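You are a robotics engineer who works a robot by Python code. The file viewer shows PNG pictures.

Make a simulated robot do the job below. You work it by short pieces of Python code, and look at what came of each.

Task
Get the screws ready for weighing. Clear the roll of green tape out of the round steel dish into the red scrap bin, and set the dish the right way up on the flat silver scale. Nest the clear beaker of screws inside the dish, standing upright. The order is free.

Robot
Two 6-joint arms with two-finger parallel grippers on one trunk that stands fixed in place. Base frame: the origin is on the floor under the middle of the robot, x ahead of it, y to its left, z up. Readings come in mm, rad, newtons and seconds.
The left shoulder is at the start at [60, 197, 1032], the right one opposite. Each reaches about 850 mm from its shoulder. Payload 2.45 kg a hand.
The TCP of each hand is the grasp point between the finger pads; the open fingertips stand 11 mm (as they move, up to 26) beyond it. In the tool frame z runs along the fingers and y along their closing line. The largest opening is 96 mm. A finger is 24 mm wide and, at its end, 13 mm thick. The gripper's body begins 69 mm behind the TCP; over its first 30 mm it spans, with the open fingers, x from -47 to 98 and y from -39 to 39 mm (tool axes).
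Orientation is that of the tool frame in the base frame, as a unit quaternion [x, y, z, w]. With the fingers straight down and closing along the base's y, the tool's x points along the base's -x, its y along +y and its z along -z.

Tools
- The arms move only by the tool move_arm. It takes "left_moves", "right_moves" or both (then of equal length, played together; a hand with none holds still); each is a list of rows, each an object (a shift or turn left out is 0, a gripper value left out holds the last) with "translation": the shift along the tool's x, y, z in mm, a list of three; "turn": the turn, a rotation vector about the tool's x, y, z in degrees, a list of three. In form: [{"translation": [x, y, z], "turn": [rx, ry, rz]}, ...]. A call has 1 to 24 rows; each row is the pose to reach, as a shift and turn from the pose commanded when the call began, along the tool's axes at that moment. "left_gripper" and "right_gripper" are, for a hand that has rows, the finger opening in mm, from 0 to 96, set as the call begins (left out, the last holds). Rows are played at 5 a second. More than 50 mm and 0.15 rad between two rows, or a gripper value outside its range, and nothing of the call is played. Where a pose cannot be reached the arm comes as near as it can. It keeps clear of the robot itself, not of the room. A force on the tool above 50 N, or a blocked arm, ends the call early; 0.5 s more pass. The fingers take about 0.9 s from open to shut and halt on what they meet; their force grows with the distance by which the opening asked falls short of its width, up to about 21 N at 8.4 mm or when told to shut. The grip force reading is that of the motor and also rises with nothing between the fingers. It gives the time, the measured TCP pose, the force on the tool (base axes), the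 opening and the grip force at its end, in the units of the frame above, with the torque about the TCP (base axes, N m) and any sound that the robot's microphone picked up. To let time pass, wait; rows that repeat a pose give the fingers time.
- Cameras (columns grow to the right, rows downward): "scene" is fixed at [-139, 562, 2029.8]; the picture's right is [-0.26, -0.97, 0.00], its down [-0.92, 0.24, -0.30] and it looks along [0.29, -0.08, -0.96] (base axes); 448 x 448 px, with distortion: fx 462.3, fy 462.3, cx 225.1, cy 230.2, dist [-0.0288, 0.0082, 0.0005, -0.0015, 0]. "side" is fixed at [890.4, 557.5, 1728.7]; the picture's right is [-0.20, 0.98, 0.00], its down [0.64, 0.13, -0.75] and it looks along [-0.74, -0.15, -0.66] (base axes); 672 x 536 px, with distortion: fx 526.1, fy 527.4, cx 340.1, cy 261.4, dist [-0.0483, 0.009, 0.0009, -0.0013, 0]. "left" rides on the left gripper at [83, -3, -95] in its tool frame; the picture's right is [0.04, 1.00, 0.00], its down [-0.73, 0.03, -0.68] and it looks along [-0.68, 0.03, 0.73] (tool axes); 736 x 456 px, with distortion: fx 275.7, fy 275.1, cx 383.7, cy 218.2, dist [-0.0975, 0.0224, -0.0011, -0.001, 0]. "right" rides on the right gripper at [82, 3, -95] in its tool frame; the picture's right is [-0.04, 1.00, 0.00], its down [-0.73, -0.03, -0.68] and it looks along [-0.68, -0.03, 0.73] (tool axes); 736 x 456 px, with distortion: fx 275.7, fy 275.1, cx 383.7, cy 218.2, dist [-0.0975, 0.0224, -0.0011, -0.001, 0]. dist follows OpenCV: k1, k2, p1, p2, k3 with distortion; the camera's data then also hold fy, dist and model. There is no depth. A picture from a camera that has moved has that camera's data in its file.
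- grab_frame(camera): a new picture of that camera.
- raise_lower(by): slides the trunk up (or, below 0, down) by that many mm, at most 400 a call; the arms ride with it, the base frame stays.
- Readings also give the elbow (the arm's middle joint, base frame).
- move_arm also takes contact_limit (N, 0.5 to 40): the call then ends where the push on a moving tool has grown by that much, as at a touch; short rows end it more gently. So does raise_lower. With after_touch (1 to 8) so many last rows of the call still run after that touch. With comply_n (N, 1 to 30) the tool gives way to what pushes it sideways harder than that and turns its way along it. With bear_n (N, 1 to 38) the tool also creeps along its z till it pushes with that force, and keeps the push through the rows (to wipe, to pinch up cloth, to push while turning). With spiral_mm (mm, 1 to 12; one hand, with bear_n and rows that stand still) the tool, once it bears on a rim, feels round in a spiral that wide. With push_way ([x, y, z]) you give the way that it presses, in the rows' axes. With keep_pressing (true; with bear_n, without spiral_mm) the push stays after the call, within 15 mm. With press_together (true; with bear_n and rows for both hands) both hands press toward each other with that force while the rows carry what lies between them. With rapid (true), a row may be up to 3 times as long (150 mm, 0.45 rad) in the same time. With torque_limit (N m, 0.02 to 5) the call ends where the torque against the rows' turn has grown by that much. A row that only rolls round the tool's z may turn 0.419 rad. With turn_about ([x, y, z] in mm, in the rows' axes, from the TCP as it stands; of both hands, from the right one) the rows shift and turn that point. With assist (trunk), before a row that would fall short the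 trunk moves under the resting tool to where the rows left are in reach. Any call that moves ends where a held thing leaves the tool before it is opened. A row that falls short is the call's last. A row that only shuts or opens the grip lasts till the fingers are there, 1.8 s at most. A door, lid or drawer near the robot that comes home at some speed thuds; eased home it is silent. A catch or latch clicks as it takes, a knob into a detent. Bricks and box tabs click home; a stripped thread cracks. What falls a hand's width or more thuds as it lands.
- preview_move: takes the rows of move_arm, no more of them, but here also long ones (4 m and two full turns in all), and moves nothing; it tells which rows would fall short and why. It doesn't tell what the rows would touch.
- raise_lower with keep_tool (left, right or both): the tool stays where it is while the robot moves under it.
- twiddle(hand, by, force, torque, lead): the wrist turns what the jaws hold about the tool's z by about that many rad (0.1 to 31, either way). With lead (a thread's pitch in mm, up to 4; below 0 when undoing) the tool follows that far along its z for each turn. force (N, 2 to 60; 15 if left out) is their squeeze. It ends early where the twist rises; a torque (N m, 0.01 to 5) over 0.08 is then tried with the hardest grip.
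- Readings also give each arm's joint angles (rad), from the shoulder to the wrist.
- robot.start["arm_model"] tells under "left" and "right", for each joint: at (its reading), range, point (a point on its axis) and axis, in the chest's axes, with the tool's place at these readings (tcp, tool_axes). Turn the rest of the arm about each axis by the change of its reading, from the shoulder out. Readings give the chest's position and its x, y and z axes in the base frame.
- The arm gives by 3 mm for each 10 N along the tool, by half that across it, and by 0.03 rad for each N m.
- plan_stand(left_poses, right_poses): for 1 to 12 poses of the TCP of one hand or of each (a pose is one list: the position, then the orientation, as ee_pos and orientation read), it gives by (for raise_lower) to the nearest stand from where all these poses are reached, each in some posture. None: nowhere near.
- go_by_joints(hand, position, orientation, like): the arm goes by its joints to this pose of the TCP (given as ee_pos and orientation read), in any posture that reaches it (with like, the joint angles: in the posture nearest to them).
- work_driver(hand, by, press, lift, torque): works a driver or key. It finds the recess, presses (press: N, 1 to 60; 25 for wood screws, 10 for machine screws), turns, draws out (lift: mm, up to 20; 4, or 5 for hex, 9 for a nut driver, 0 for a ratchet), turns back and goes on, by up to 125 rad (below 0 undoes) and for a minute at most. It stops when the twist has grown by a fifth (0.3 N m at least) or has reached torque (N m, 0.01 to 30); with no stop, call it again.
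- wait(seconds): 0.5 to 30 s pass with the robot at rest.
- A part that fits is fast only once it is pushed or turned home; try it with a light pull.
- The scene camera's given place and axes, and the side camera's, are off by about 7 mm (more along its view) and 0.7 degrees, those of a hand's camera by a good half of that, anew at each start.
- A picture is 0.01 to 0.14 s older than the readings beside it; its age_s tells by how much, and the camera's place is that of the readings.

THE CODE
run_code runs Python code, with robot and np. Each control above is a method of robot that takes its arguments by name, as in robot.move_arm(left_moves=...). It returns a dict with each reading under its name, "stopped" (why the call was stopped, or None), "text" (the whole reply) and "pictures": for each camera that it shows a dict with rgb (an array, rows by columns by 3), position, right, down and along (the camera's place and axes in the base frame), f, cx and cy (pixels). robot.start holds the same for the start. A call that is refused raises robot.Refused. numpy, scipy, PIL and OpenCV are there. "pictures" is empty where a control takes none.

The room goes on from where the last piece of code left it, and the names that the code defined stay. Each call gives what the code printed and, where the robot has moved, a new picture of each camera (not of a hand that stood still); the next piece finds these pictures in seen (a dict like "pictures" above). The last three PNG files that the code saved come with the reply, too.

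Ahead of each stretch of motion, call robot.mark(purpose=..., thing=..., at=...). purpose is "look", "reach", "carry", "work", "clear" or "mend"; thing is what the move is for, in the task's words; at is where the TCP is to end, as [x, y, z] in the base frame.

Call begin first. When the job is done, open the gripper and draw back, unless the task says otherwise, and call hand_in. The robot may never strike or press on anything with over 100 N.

Request:
begin()

```text
The code runs in /workdir/runs/start0.
time_s: 0.0
left_ee_pos: [345.9, 365.6, 1262.8]
left_orientation: [-0.001, 1.0, -0.001, -0.001]
left_contact_force: [-0.7, 0.1, -1.1]
left_ft_torque: [0.01, -0.01, 0.0]
left_finger_gap: 95.9
left_grip_force: 0.0
left_joint angles: [0.014, 0.014, 0.0, 1.129, -0.379, 1.965, -0.168]
left_elbow: [99.2, 313.8, 1346.1]
right_ee_pos: [366.5, 56.8, 1213.8]
right_orientation: [0.0, 1.0, 0.0, 0.001]
right_contact_force: [0.3, -0.1, -0.6]
right_ft_torque: [-0.01, -0.01, 0.01]
right_finger_gap: 96.0
right_grip_force: 0.0
right_joint angles: [-0.887, 0.525, 0.0, 1.094, -0.223, 1.792, 0.867]
right_elbow: [184.5, -145.1, 1341.3]
trunk travel left (down, up): [-507.0, 83.0]
chest position: [0.7, 0.3, 1030.6]
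chest axes: [[1.0, 0.0, -0.0004], [0.0, 1.0, 0.0], [0.0004, 0.0, 1.0]]
at 0 s; pictures: scene, right, left, side
```

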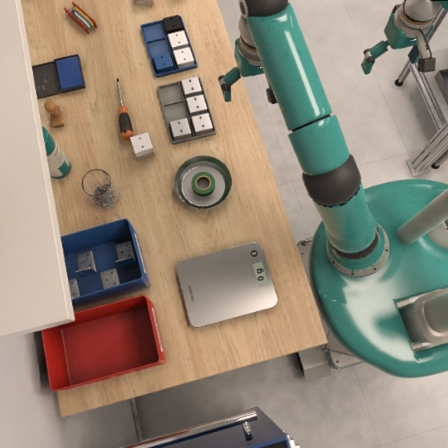

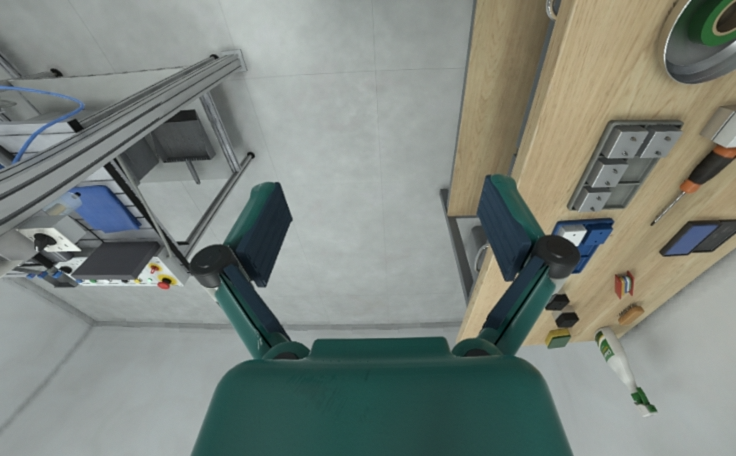

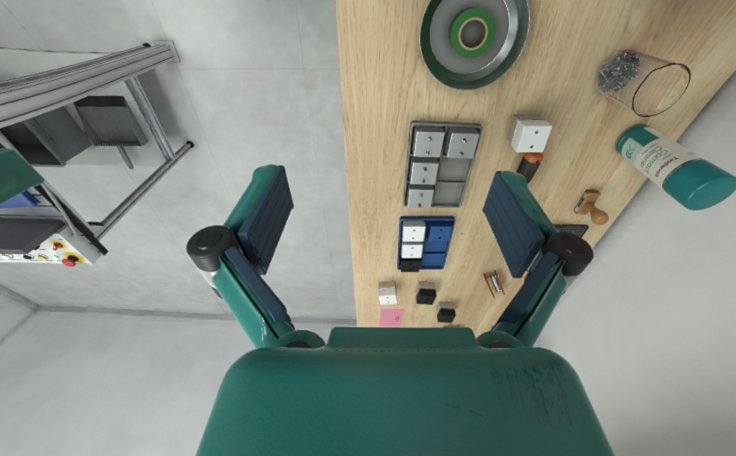

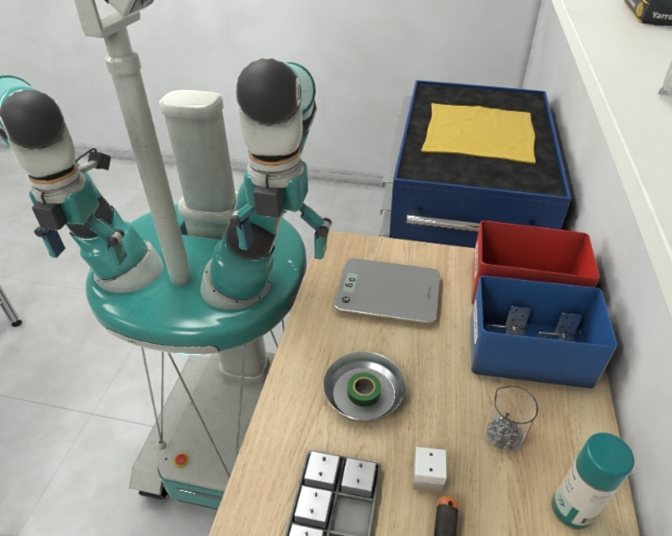

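```python
import cv2, json
from PIL import Image
S=robot.start
print(S.keys())
for k,p in S['pictures'].items():
    print(k,{a:(b if a!='rgb' else b.shape) for a,b in p.items()})
print(S['arm_model'])
def crop(p,box,sc,name):
    im=Image.fromarray(p['rgb']).crop(box)
    im=im.resize((im.width*sc,im.height*sc),Image.BICUBIC); im.save(name)
P=S['pictures']
crop(P['scene'],(20,120,320,420),4,'a.png')
crop(P['side'],(300,200,660,536),3,'b.png')
crop(P['left'],(400,0,736,230),4,'c.png')
```

```text
dict_keys(['stopped', 'text', 'time_s', 'left_ee_pos', 'left_orientation', 'left_contact_force', 'left_ft_torque', 'left_finger_gap', 'left_grip_force', 'left_joint angles', 'left_elbow', 'right_ee_pos', 'right_orientation', 'right_contact_force', 'right_ft_torque', 'right_finger_gap', 'right_grip_force', 'right_joint angles', 'right_elbow', 'trunk travel left (down, up)', 'chest position', 'chest axes', 'pictures', 'arm_model'])
scene {'position': array([-139. ,  562. , 2029.8]), 'right': array([-0.2562, -0.9666,  0.    ]), 'down': array([-0.9234,  0.2447, -0.2958]), 'along': array([ 0.2859, -0.0758, -0.9553]), 'f': 462.3, 'cx': 225.1, 'cy': 230.2, 'fy': 462.3, 'dist': array([-0.0288,  0.0082,  0.0005, -0.0015,  0.    ]), 'model': 'radial', 'age_s': 0.042, 'rgb': (448, 448, 3)}
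right {'position': array([ 285.2,   59. , 1308.6]), 'right': array([3.980e-02, 9.992e-01, 6.000e-04]), 'down': array([ 0.7337, -0.0296,  0.6788]), 'along': array([ 0.6784, -0.0266, -0.7343]), 'f': 275.7, 'cx': 383.7, 'cy': 218.2, 'fy': 275.1, 'dist': array([-0.0975,  0.0224, -0.0011, -0.001 ,  0.    ]), 'model': 'radial', 'age_s': 0.048, 'rgb': (456, 736, 3)}
left {'position': array([ 263.8,  364.2, 1357.5]), 'right': array([-0.0417,  0.9992, -0.0014]), 'down': array([0.7329, 0.0316, 0.6796]), 'along': array([ 0.679 ,  0.0273, -0.7336]), 'f': 275.7, 'cx': 383.7, 'cy': 218.2, 'fy': 275.1, 'dist': array([-0.0975,  0.0224, -0.0011, -0.001 ,  0.    ]), 'model': 'radial', 'age_s': 0.038, 'rgb': (456, 736, 3)}
side {'position': array([ 890.4,  557.5, 1728.7]), 'right': array([-0.2015,  0.9795,  0.    ]), 'down': array([ 0.6437,  0.1324, -0.7537]), 'along': array([-0.7383, -0.1519, -0.6572]), 'f': 526.1, 'cx': 340.1, 'cy': 261.4, 'fy': 527.4, 'dist': array([-0.0483,  0.009 ,  0.0009, -0.0013,  0.    ]), 'model': 'radial', 'age_s': 0.047, 'rgb': (536, 672, 3)}
{'left': {'at': [0.01484, 0.01466, 0.0, 1.12853, -0.37909, 1.96507, -0.16685], 'range': [[-2.25147, 2.25147], [-1.46608, 2.05949], [0.0, 0.0], [0.03491, 2.56563], [-2.86234, 2.86234], [-2.00713, 2.00713], [-3.00197, 3.00197]], 'point': [[59.6, 142.9, -147.0], [59.6, 197.2, 1.5], [61.0, 231.6, 95.9], [99.9, 312.3, 315.3], [168.2, 337.3, 380.9], [344.6, 367.3, 455.6], [344.7, 367.2, 385.6]], 'axis': [[-0.0004, 0.3429, 0.9394], [-0.0146, 0.9393, -0.3428], [0.0, 0.0, 0.0], [-0.0146, 0.9393, -0.3428], [-0.9098, -0.1548, -0.3853], [-0.1671, 0.9859, -0.0015], [-0.0014, 0.0013, 1.0]], 'slides': [False, False, False, False, False, False, False], 'tcp': [344.9, 367.1, 234.0], 'tool_axes': [[-1.0, -0.0011, -0.0014], [-0.0011, 1.0, -0.0013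], [0.0014, -0.0013, -1.0]]}, 'right': {'at': [-0.88733, 0.52552, 0.0, 1.0945, -0.22358, 1.7921, 0.8683], 'range': [[-2.25147, 2.25147], [-1.46608, 2.05949], [0.0, 0.0], [0.03491, 2.56563], [-2.86234, 2.86234], [-2.00713, 2.00713], [-3.00197, 3.00197]], 'point': [[59.6, -143.0, -147.0], [59.6, -197.2, 1.5], [91.4, -190.3, 96.5], [184.9, -145.8, 309.7], [243.5, -88.7, 363.5], [365.8, 55.6, 406.1], [365.9, 55.7, 336.1]], 'axis': [[0.0004, 0.3429, -0.9394], [-0.7755, 0.5932, 0.2162], [0.0, 0.0, 0.0], [-0.7755, 0.5932, 0.2162], [0.6306, 0.7444, 0.2197], [-0.763, 0.6464, 0.0], [0.0002, 0.0002, -1.0]], 'slides': [False, False, False, False, False, False, False], 'tcp': [365.9, 55.7, 184.5], 'tool_axes': [[-1.0, 0.0003, -0.0002], [0.0003, 1.0, 0.0002], [0.0002, 0.0002, -1.0]]}}
at 0 s; pictures: a.png, b.png, c.png
```

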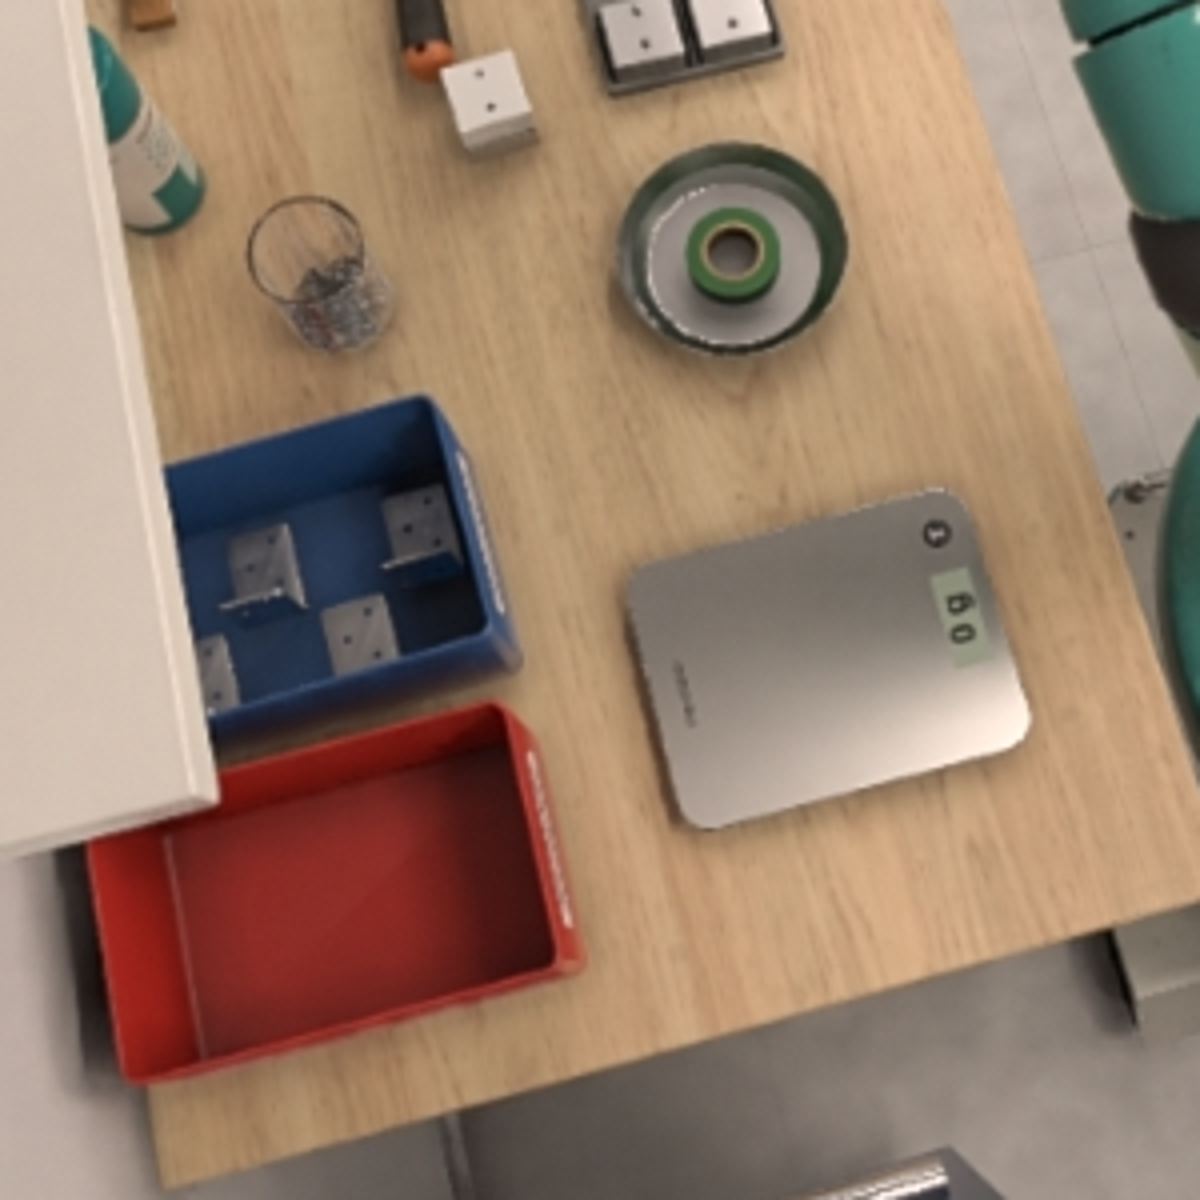

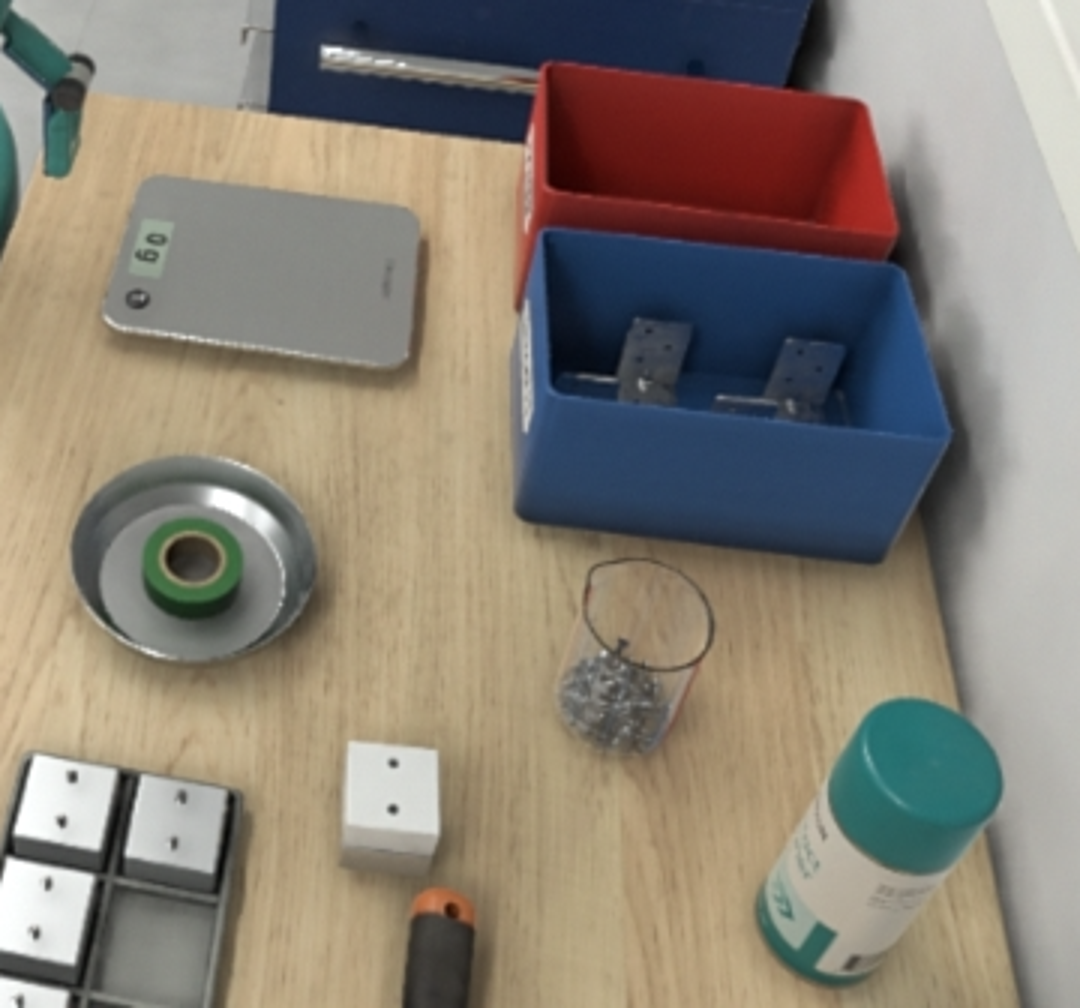

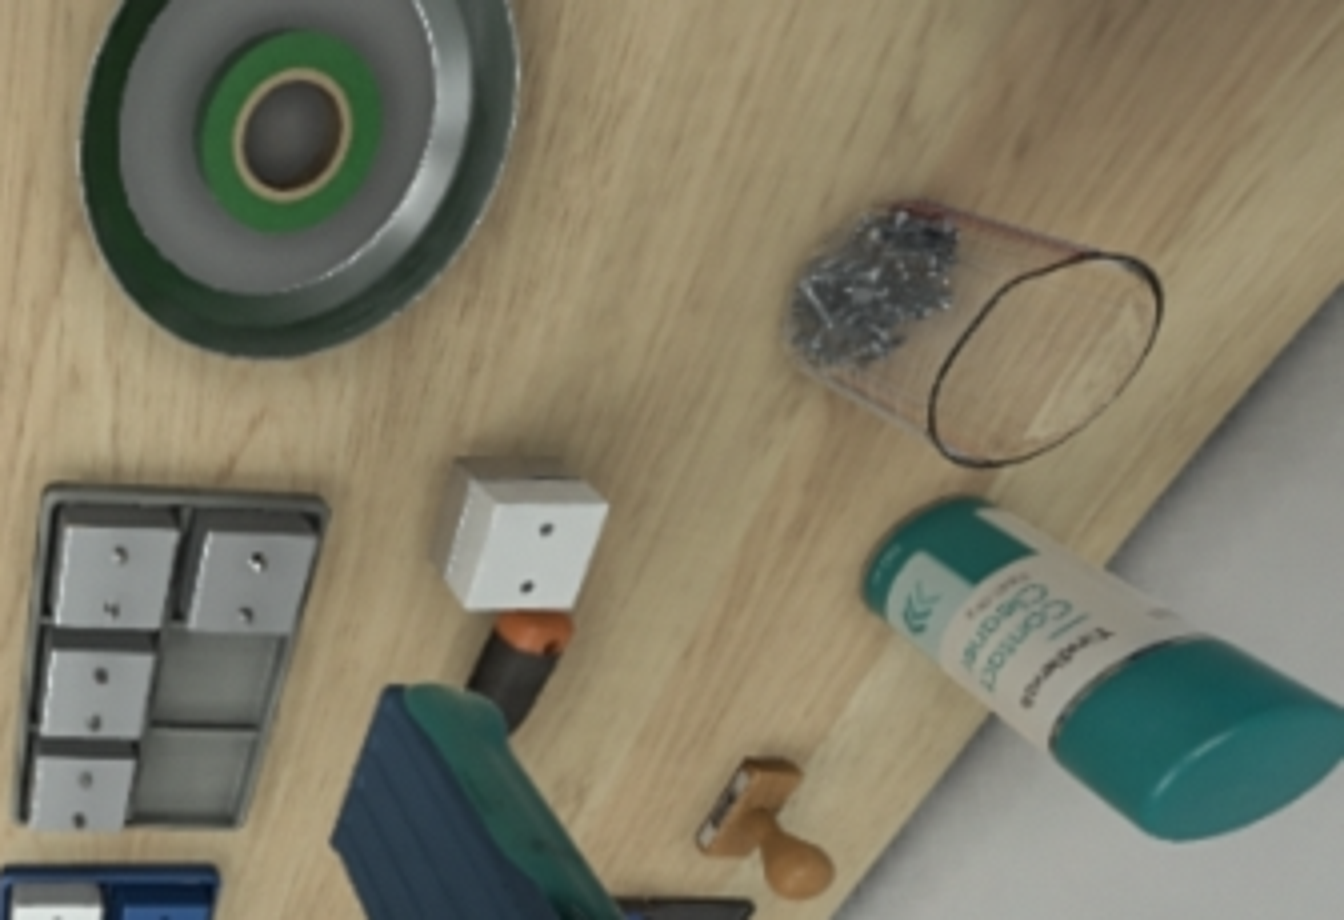

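```python
from scipy.spatial.transform import Rotation as Rot
from scipy.optimize import least_squares
np.set_printoptions(precision=1,suppress=True,linewidth=150)
def Kmat(p): return np.array([[p['f'],0,p['cx']],[0,p['fy'],p['cy']],[0,0,1.]])
def Rc(p):
    M=np.array([p['right'],p['down'],p['along']]); u,s,v=np.linalg.svd(M); return u@v
def ray(p,uv):
    n=cv2.undistortPointsIter(np.array(uv,float).reshape(-1,1,2),Kmat(p),p['dist'],None,None,(3,100,1e-9)).reshape(-1,2)
    d=np.c_[n,np.ones(len(n))]@Rc(p)
    d/=np.linalg.norm(d,axis=1,keepdims=True)
    return d if np.ndim(uv)>1 else d[0]
def proj(p,X):
    X=np.array(X,float); Y=(X.reshape(-1,3)-p['position'])@Rc(p).T
    uv=cv2.projectPoints(Y,np.zeros(3),np.zeros(3),Kmat(p),p['dist'])[0].reshape(-1,2)
    return uv if X.ndim>1 else uv[0]
def onz(p,uv,z):
    d=ray(p,uv); t=(z-p['position'][2])/d[...,2]
    return p['position']+d*np.expand_dims(t,-1)
def tri(obs):
    A=np.zeros((3,3));b=np.zeros(3)
    for p,uv in obs:
        d=ray(p,uv);M=np.eye(3)-np.outer(d,d);A+=M;b+=M@p['position']
    X=np.linalg.solve(A,b)
    return X,[np.round(proj(p,X)-uv,1) for p,uv in obs]
sc=lambda x,y:(20+(x+.5)/4-.5,120+(y+.5)/4-.5)
sd=lambda x,y:(300+(x+.5)/3-.5,200+(y+.5)/3-.5)
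lf=lambda x,y:(400+(x+.5)/4-.5,(y+.5)/4-.5)
pts={'tape':[(P['scene'],sc(733,251)),(P['side'],sd(192,559)),(P['left'],lf(293,133))],
'cubeh1':[(P['scene'],sc(490,106)),(P['side'],sd(393,763)),(P['left'],lf(546,529))],
'cubeh2':[(P['scene'],sc(480,73)),(P['side'],sd(393,809)),(P['left'],lf(527,587))],
'beakrim':[(P['scene'],sc(306,249)),(P['side'],sd(649,614)),(P['left'],lf(1047,360))],
'btn':[(P['scene'],sc(936,533)),(P['side'],sd(138,299))],
'red1':[(P['scene'],sc(560,966)),(P['side'],sd(545,64))],
'red2':[(P['scene'],sc(500,703)),(P['side'],sd(545,190))],
'red3':[(P['scene'],sc(127,1083)),(P['side'],sd(863,101))],
'blue1':[(P['scene'],sc(428,396)),(P['side'],sd(548,392))],
'blue2':[(P['scene'],sc(490,637)),(P['side'],sd(541,230))],
'trayh':[(P['scene'],sc(645,43)),(P['side'],sd(181,797)),(P['left'],lf(257,561))],
'trayh2':[(P['scene'],sc(732,22)),(P['side'],sd(72,777)),(P['left'],lf(120,554))],
}
for k,o in pts.items(): print(k,*tri(o))
crop(P['scene'],(0,0,448,448),2,'a.png');crop(P['side'],(0,0,672,536),2,'b.png');crop(P['right'],(500,0,736,260),4,'c.png')
```

```text
tape [321.8 489.2 931.7] [array([3.6, 1.7]), array([ 2.6, -0.1]), array([1.6, 6.2])]
cubeh1 [447.2 617.9 956. ] [array([3.6, 2.6]), array([3.2, 0.8]), array([0.8, 5.2])]
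cubeh2 [472.8 619.9 955.5] [array([3.4, 2.5]), array([3.2, 0.9]), array([0.7, 4.7])]
beakrim [356.9 743.2 998.9] [array([3.6, 3.3]), array([2.4, 0.1]), array([-0.3,  7.4])]
btn [115.5 416.3 933.9] [array([ 2.4, -0.8]), array([2.8, 0.6])]
red1 [ -81.7  681.1 1037.7] [array([ 2.7, -0.6]), array([2.6, 0.1])]
red2 [  60.1  682.1 1036.9] [array([ 2.9, -0.6]), array([3.3, 0.2])]
red3 [ -82.5  906.5 1040. ] [array([ 2.8, -0.4]), array([ 2.7, -0.2])]
blue1 [ 241.4  685.  1036.8] [array([ 3.1, -0.5]), array([4.1, 0.3])]
blue2 [  97.5  680.2 1034. ] [array([ 2.9, -0.6]), array([3.4, 0.2])]
trayh [478.  510.1 936.5] [array([3.5, 2.2]), array([3. , 0.9]), array([1.2, 4.7])]
trayh2 [478.3 451.  937. ] [array([3.3, 2.2]), array([3.1, 0.7]), array([0.9, 5. ])]
at 0 s; pictures: a.png, b.png, c.png
```

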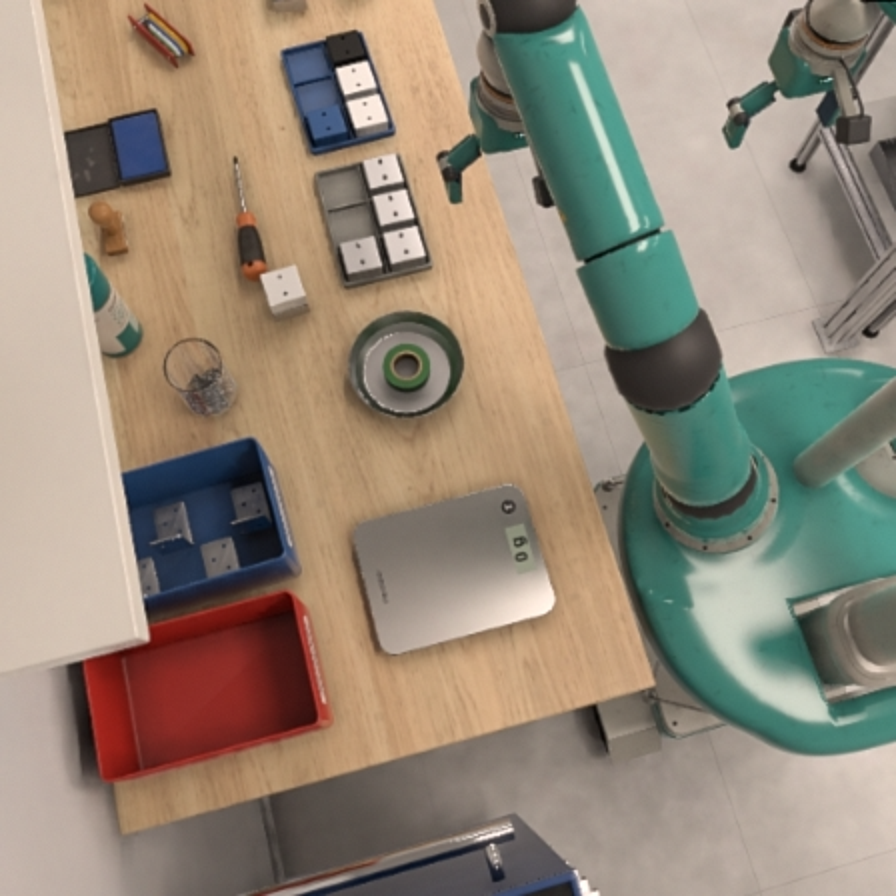

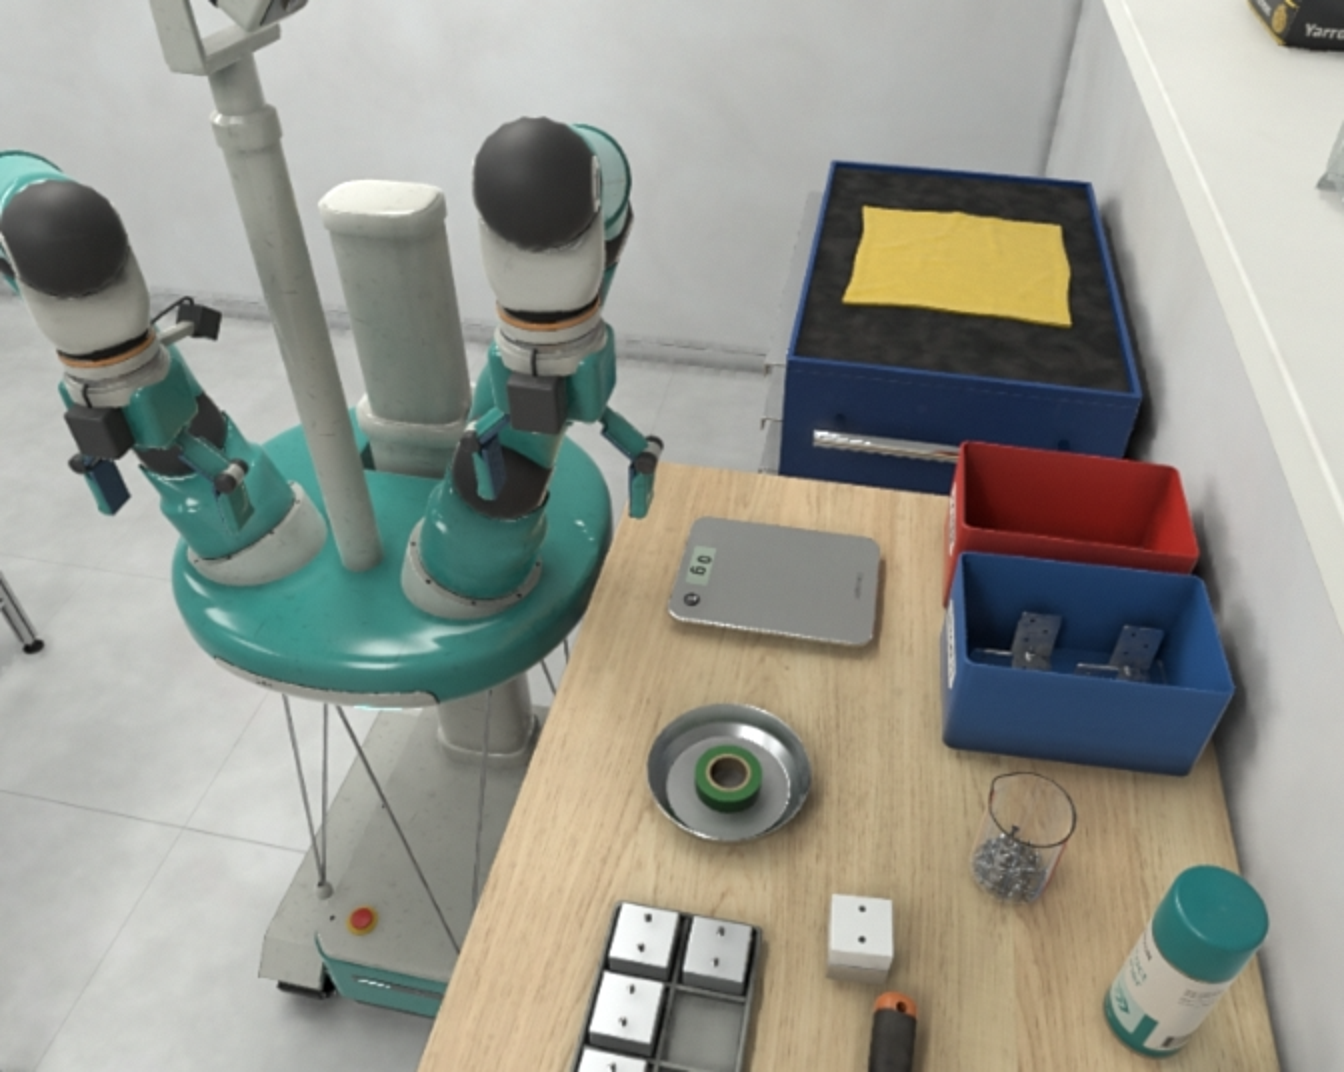

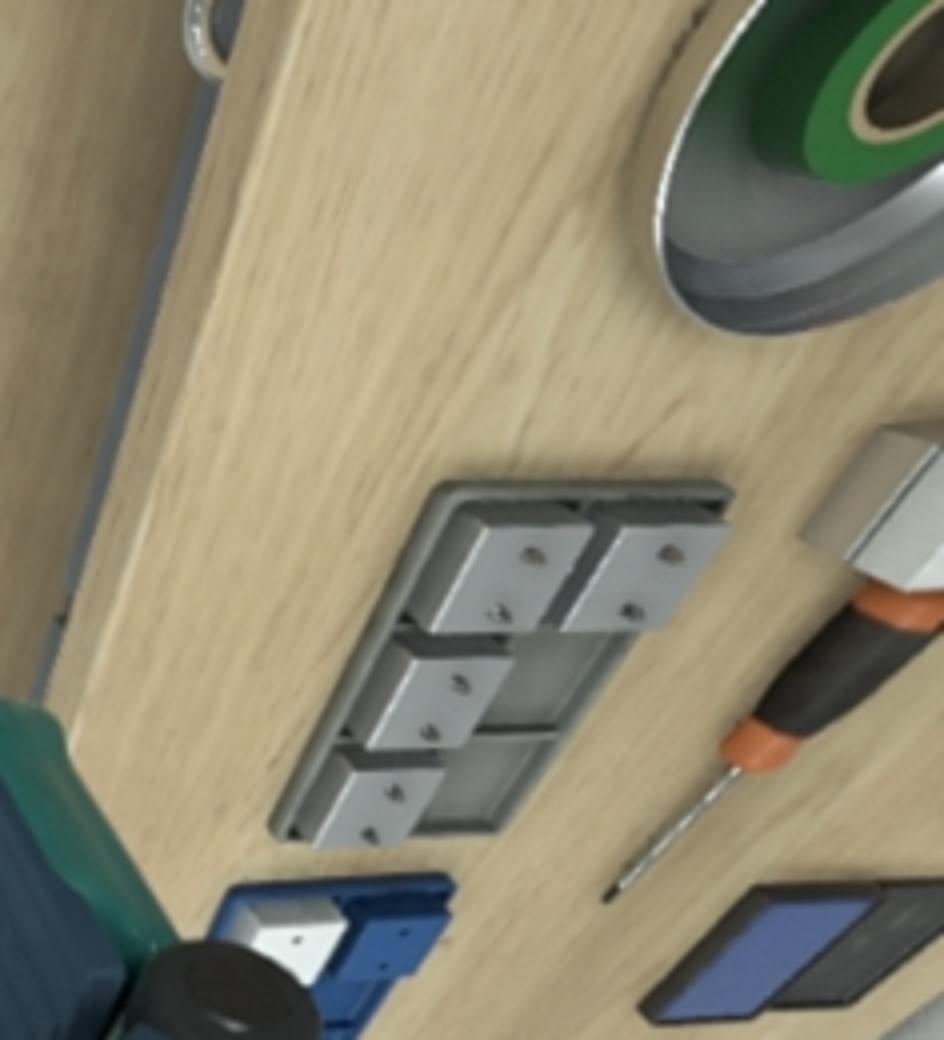

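```python
rt=lambda x,y:(500+(x+.5)/4-.5,(y+.5)/4-.5)
h2=lambda x,y:((x+.5)/2-.5,(y+.5)/2-.5)
OBS={'tape':[('scene',sc(733,251)),('side',sd(192,559)),('left',lf(293,133))],
'cubeh1':[('scene',sc(490,106)),('side',sd(393,763)),('left',lf(546,529))],
'cubeh2':[('scene',sc(480,73)),('side',sd(393,809)),('left',lf(527,587))],
'beakrim':[('scene',sc(306,249)),('side',sd(649,614)),('left',lf(1047,360))],
'btn':[('scene',sc(936,533)),('side',sd(138,299))],
'red1':[('scene',sc(560,966)),('side',sd(545,64))],
'red2':[('scene',sc(500,703)),('side',sd(545,190))],
'red3':[('scene',sc(127,1083)),('side',sd(863,101))],
'blue1':[('scene',sc(428,396)),('side',sd(548,392))],
'blue2':[('scene',sc(490,637)),('side',sd(541,230))],
'trayh':[('scene',sc(645,43)),('side',sd(181,797)),('left',lf(257,561)),('right',rt(670,553))],
'trayhb':[('scene',sc(636,11)),('side',sd(173,843)),('left',lf(245,614)),('right',rt(631,611))],
'trayh2':[('scene',sc(732,22)),('side',sd(72,777)),('left',lf(120,554)),('right',rt(532,554))],
'trayh2b':[('side',sd(61,821)),('left',lf(112,608)),('right',rt(498,613))],
'trayh3':[('scene',h2(394,214)),('side',sd(47,884)),('left',lf(101,676)),('right',rt(460,684))],
'trayh3b':[('side',sd(35,932)),('left',lf(95,722)),('right',rt(430,733))],
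'trayh4':[('scene',h2(384,175)),('left',lf(85,779)),('right',rt(394,792))],
'tip':[('scene',h2(236,157)),('right',rt(606,900))],
}
CAM={k:P[k] for k in P}; MOUNT={k:k for k in P}
names=['scene','side','left','right']
def adj(p,d):
    R=Rc(p); R2=Rot.from_rotvec(d[3:]).as_matrix()@R
    q=dict(p); q['position']=p['position']+R.T@d[:3]; q['right'],q['down'],q['along']=R2; return q
KNOWN=[]
def BA():
    global D,XX
    ks=list(OBS); X0=np.array([tri([(CAM[c],uv) for c,uv in OBS[k]])[0] for k in ks])
    def res(v):
        d=v[:24].reshape(4,6)*[1,1,1,.001,.001,.001]; X=v[24:].reshape(-1,3)
        C={c:adj(CAM[c],d[names.index(MOUNT[c])]) for c in CAM}
        r=[]
        for i,k in enumerate(ks):
            for c,uv in OBS[k]: r+=list((proj(C[c],X[i])-uv)/0.4)
        for c,Xk,uv,s in KNOWN: r+=list((proj(C[c],Xk)-uv)/s)
        for i in range(4):
            s=1 if i<2 else .55
            r+=list(d[i]/(s*np.array([4,4,7,.008,.008,.008])))
        return np.array(r)
    o=least_squares(res,np.r_[np.zeros(24),X0.ravel()],loss='soft_l1',f_scale=2)
    D=dict(zip(names,o.x[:24].reshape(4,6)*[1,1,1,.001,.001,.001])); XX=dict(zip(ks,o.x[24:].reshape(-1,3)))
    sdv=np.sqrt(np.diag(np.linalg.inv(o.jac.T@o.jac)))
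    print(o.cost); print(o.x[:24].reshape(4,6))
    for i,k in enumerate(ks): print(k,XX[k],sdv[24+3*i:27+3*i],[np.round(proj(adj(CAM[c],D[MOUNT[c]]),XX[k])-uv,1).tolist() for c,uv in OBS[k]])
BA()
C={k:adj(P[k],D[k]) for k in P}
# shelf edge
def plane(p,a,b):
    n=np.cross(ray(p,a),ray(p,b));n/=np.linalg.norm(n);return n,n@p['position']
n1,d1=plane(C['scene'],h2(44,0),h2(149,640)); n2,d2=plane(C['side'],h2(1112,0),h2(1344,440))
for x in (100,300,600): print('shelf',x,np.linalg.solve([n1[1:],n2[1:]],[d1-n1[0]*x,d2-n2[0]*x]))
d=ray(C['scene'],h2(149,640)); t=(d2-n2@C['scene']['position'])/(n2@d); print('corner',C['scene']['position']+t*d)
def draw(p,box,s,name,curves=(),dots=()):
    im=np.array(Image.fromarray(p['rgb']).crop(box).resize(((box[2]-box[0])*s,(box[3]-box[1])*s),Image.BICUBIC))
    f=lambda X:(proj(p,np.array(X).reshape(-1,3))-box[:2]+.5)*s-.5
    for c in curves: cv2.polylines(im,[np.round(f(c)).astype(np.int32)],False,(255,0,255),1)
    for c in dots:
        for u in f(c): cv2.circle(im,tuple(int(round(a)) for a in u),2,(255,0,0),-1)
    Image.fromarray(im).save(name)
tips=[np.array(S[h+'_ee_pos'])+[a,b,-11] for h in('left','right') for a in(-12,12) for b in(-48,48)]
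draw(C['side'],(20,180,360,290),4,'a.png',dots=tips)
draw(C['scene'],(200,20,448,120),5,'b.png',dots=tips)
draw(C['left'],(170,130,610,330),3,'c.png',dots=tips[:4])
```

```text
14.315587480349809
[[ 3.7  2.2 -4.1  6.  -8.7  2.6]
 [ 1.2  1.2  0.9  2.3 -0.4 -0.7]
 [-0.9  1.5  2.4  2.   4.3 -3.6]
 [ 1.3 -0.7 -1.  -1.7 -2.3  2.1]]
tape [319.9 486.1 922.5] [2.6 2.8 4.5] [[-0.2, -0.2], [0.2, -0.0], [-0.2, -0.1]]
cubeh1 [446.2 614.8 949.4] [2.9 3.2 4. ] [[0.1, 0.0], [-0.1, 0.1], [0.1, 0.0]]
cubeh2 [472.  616.8 949.4] [3.  3.2 4. ] [[-0.1, -0.2], [-0.1, 0.0], [0.1, -0.1]]
beakrim [355.4 742.  991.6] [2.8 3.7 3.8] [[-0.4, 0.9], [-0.2, -0.2], [-0.1, 0.4]]
btn [105.6 409.8 919.5] [2.9 2.8 5. ] [[-0.1, 0.0], [-0.1, -0.0]]
red1 [ -93.   678.9 1024.4] [3.5 3.7 4.9] [[-0.1, 0.0], [-0.1, -0.0]]
red2 [  50.8  679.8 1023.9] [3.  3.5 4.3] [[0.2, -0.0], [0.2, 0.0]]
red3 [ -93.4  907.6 1025.9] [3.8 4.8 5. ] [[-0.2, 0.0], [-0.2, 0.0]]
blue1 [ 234.1  682.3 1023.9] [2.7 3.4 3.9] [[0.5, -0.1], [0.4, 0.0]]
blue2 [  88.6  677.8 1021. ] [2.9 3.5 4.2] [[0.2, -0.0], [0.2, 0.0]]
trayh [476.7 506.4 929.8] [2.9 2.8 4.2] [[0.1, -0.1], [-0.1, -0.0], [0.3, -0.2], [-0.1, 0.1]]
trayhb [502.6 506.8 929.4] [3.  2.8 4.2] [[-0.0, -0.3], [-0.1, -0.0], [0.2, -0.1], [-0.1, -0.1]]
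trayh2 [477.  447.  929.5] [2.9 2.7 4.2] [[-0.1, 0.2], [0.1, -0.0], [-0.2, -0.0], [0.0, 0.1]]
trayh2b [502.8 446.9 929.6] [3.  2.7 4.2] [[0.1, 0.1], [-0.3, 0.1], [0.2, -0.1]]
trayh3 [537.1 447.6 929.9] [3.1 2.7 4.2] [[0.2, -0.5], [0.1, -0.1], [0.2, -0.1], [-0.1, -0.1]]
trayh3b [562.6 447.4 930.2] [3.2 2.7 4.2] [[-0.0, 0.1], [-0.2, 0.0], [0.2, -0.1]]
trayh4 [597.3 447.4 929.6] [3.6 2.8 4.5] [[0.0, 0.6], [-0.0, 0.1], [-0.0, 0.2]]
tip [696.6 640.4 906.7] [4.4 3.8 5.1] [[-0.0, -0.1], [0.0, -0.1]]
shelf 100 [ 698.5 1527.8]
shelf 300 [ 694.7 1540.5]
shelf 600 [ 689.1 1559.7]
corner [ -50.9  701.4 1518.1]
at 0 s; pictures: a.png, b.png, c.png
```

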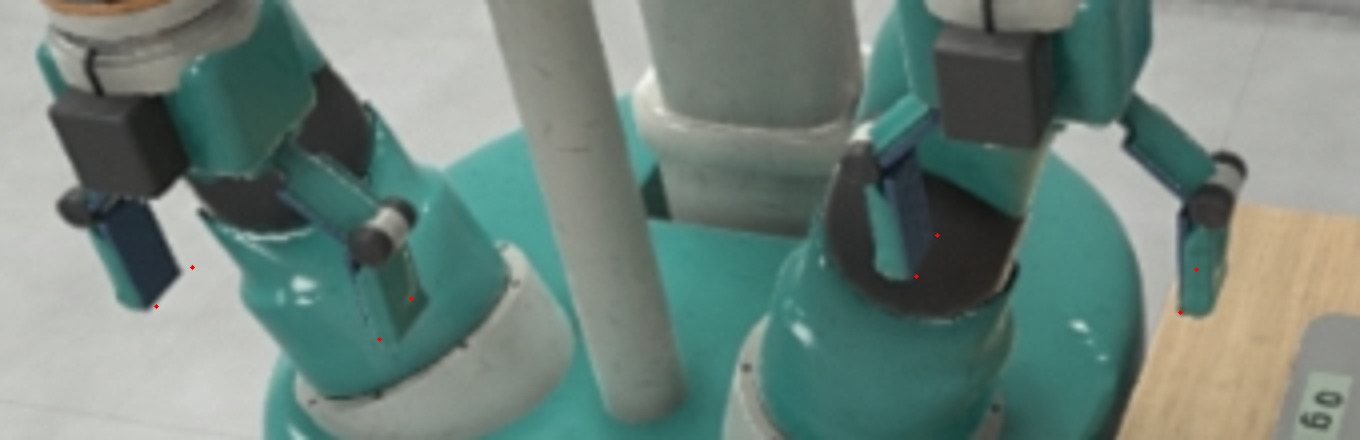

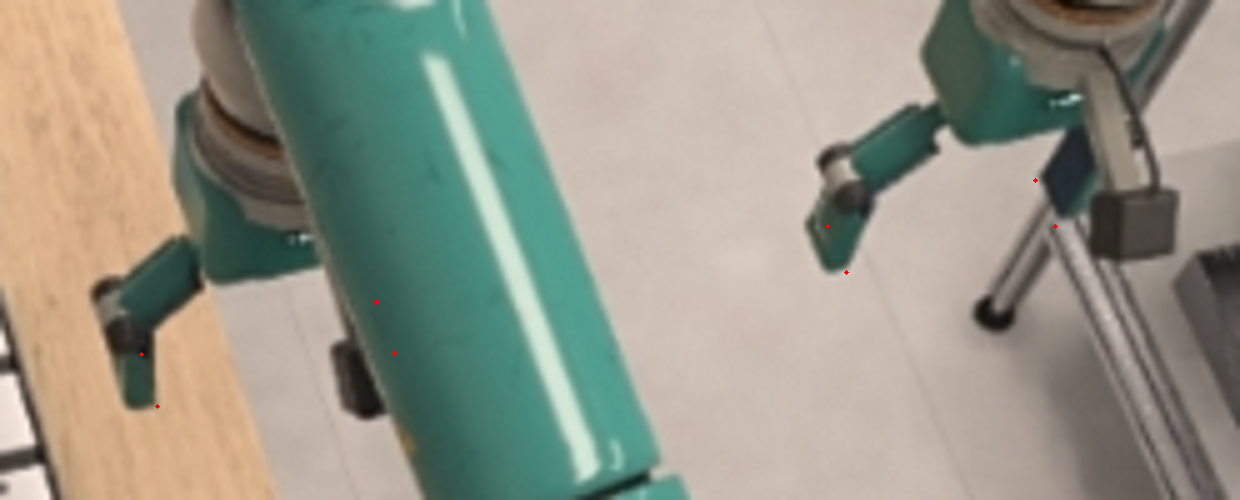

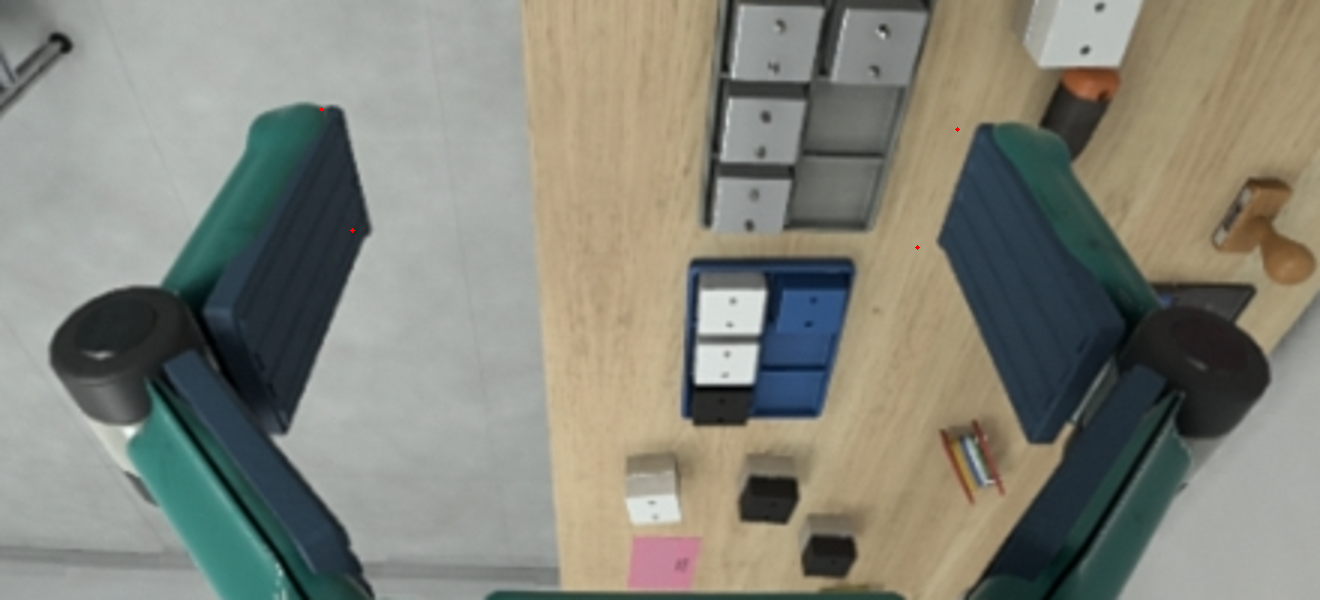

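```python
def cr(box,s): return lambda x,y:(box[0]+(x+.5)/s-.5,box[1]+(y+.5)/s-.5)
def TP(r,h,v): return np.array(r[h+'_ee_pos'])+Rot.from_quat(r[h+'_orientation']).apply(v)
g=cr((170,130),3)
KNOWN=[('left',TP(S,'left',[12,-48,11]),g(340,106),1.2),('left',TP(S,'left',[-12,-48,11]),g(371,232),1.2),('left',TP(S,'left',[12,48,11]),g(980,124),1.2),('left',TP(S,'left',[-12,48,11]),g(939,243),1.2)]
g=cr((20,180),4)
KNOWN+=[('side',TP(S,'right',[-12,-48,11]),g(152,309),1.2),('side',TP(S,'right',[12,-48,11]),g(183,270),1.2),('side',TP(S,'left',[-12,-48,11]),g(914,279),1.2),('side',TP(S,'left',[-12,48,11]),g(1179,316),1.2)]
KNOWN+=[('right',TP(S,'right',[12,-48,11]),(279,181),1.5),('right',TP(S,'right',[-12,-48,11]),(292,220),1.5),('right',TP(S,'right',[12,48,11]),(486,174),1.5),('right',TP(S,'right',[-12,48,11]),(477,213),1.5)]
BA(); C={k:adj(P[k],D[k]) for k in P}
draw(C['right'],(170,130,610,330),3,'c.png',dots=tips[4:])
draw(C['side'],(315,340,415,430),10,'a.png')
draw(C['side'],(470,375,550,460),10,'b.png')
```

```text
19.300733651429343
[[  3.7   1.9  -0.7   5.4 -10.1   0.8]
 [  0.1   0.    5.3   2.9  -0.7  -4.1]
 [ -4.7   2.    3.5  -0.3   1.2  -6.6]
 [  1.2  -2.   -0.7  -1.7  -2.   -0.3]]
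tape [319.8 484.  923.9] [1.2 1.4 2.4] [[-0.2, -0.2], [0.0, 0.0], [-0.1, -0.1]]
cubeh1 [445.8 612.  950.9] [1.4 1.7 2.1] [[0.1, -0.0], [-0.1, 0.1], [0.2, -0.0]]
cubeh2 [471.5 613.9 950.9] [1.5 1.7 2.1] [[-0.1, -0.2], [-0.1, 0.0], [0.1, -0.2]]
beakrim [355.6 739.  993. ] [1.5 2.3 2.1] [[-0.5, 0.8], [-0.0, -0.4], [-0.3, 0.3]]
btn [106.1 408.6 920.7] [1.8 1.7 2.9] [[-0.2, 0.1], [-0.1, -0.0]]
red1 [ -91.1  677.2 1024.2] [2.4 2.6 3.1] [[-0.1, 0.0], [-0.1, -0.0]]
red2 [  52.2  677.8 1024. ] [2.  2.3 2.6] [[0.2, -0.0], [0.2, 0.0]]
red3 [ -91.   905.1 1025.2] [2.7 3.4 3.3] [[-0.1, 0.0], [-0.1, 0.0]]
blue1 [ 234.8  679.8 1024.4] [1.6 2.1 2.1] [[0.5, -0.1], [0.4, 0.0]]
blue2 [  89.8  675.7 1021.3] [1.9 2.2 2.5] [[0.2, -0.0], [0.2, 0.0]]
trayh [475.9 503.9 931.5] [1.3 1.4 2.1] [[0.1, -0.1], [-0.2, -0.0], [0.4, -0.2], [-0.1, 0.1]]
trayhb [501.6 504.3 931.1] [1.4 1.4 2.1] [[0.0, -0.2], [-0.1, -0.0], [0.3, -0.1], [-0.1, -0.1]]
trayh2 [476.  444.8 931.2] [1.3 1.2 2. ] [[-0.1, 0.2], [-0.0, -0.0], [-0.1, -0.0], [0.0, 0.1]]
trayh2b [501.6 444.7 931.3] [1.3 1.3 2. ] [[-0.0, 0.1], [-0.2, 0.1], [0.2, -0.1]]
trayh3 [535.7 445.3 931.6] [1.4 1.3 2. ] [[0.2, -0.4], [0.0, -0.0], [0.3, -0.1], [-0.1, -0.1]]
trayh3b [561.1 445.1 931.8] [1.5 1.3 2. ] [[-0.1, 0.1], [-0.1, 0.0], [0.2, -0.1]]
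trayh4 [595.6 445.  931.2] [1.8 1.5 2.3] [[0.0, 0.7], [-0.0, 0.2], [-0.0, 0.2]]
tip [695.  637.  908.7] [2.6 2.2 3. ] [[-0.0, -0.1], [0.0, -0.1]]
at 0 s; pictures: c.png, a.png, b.png
```

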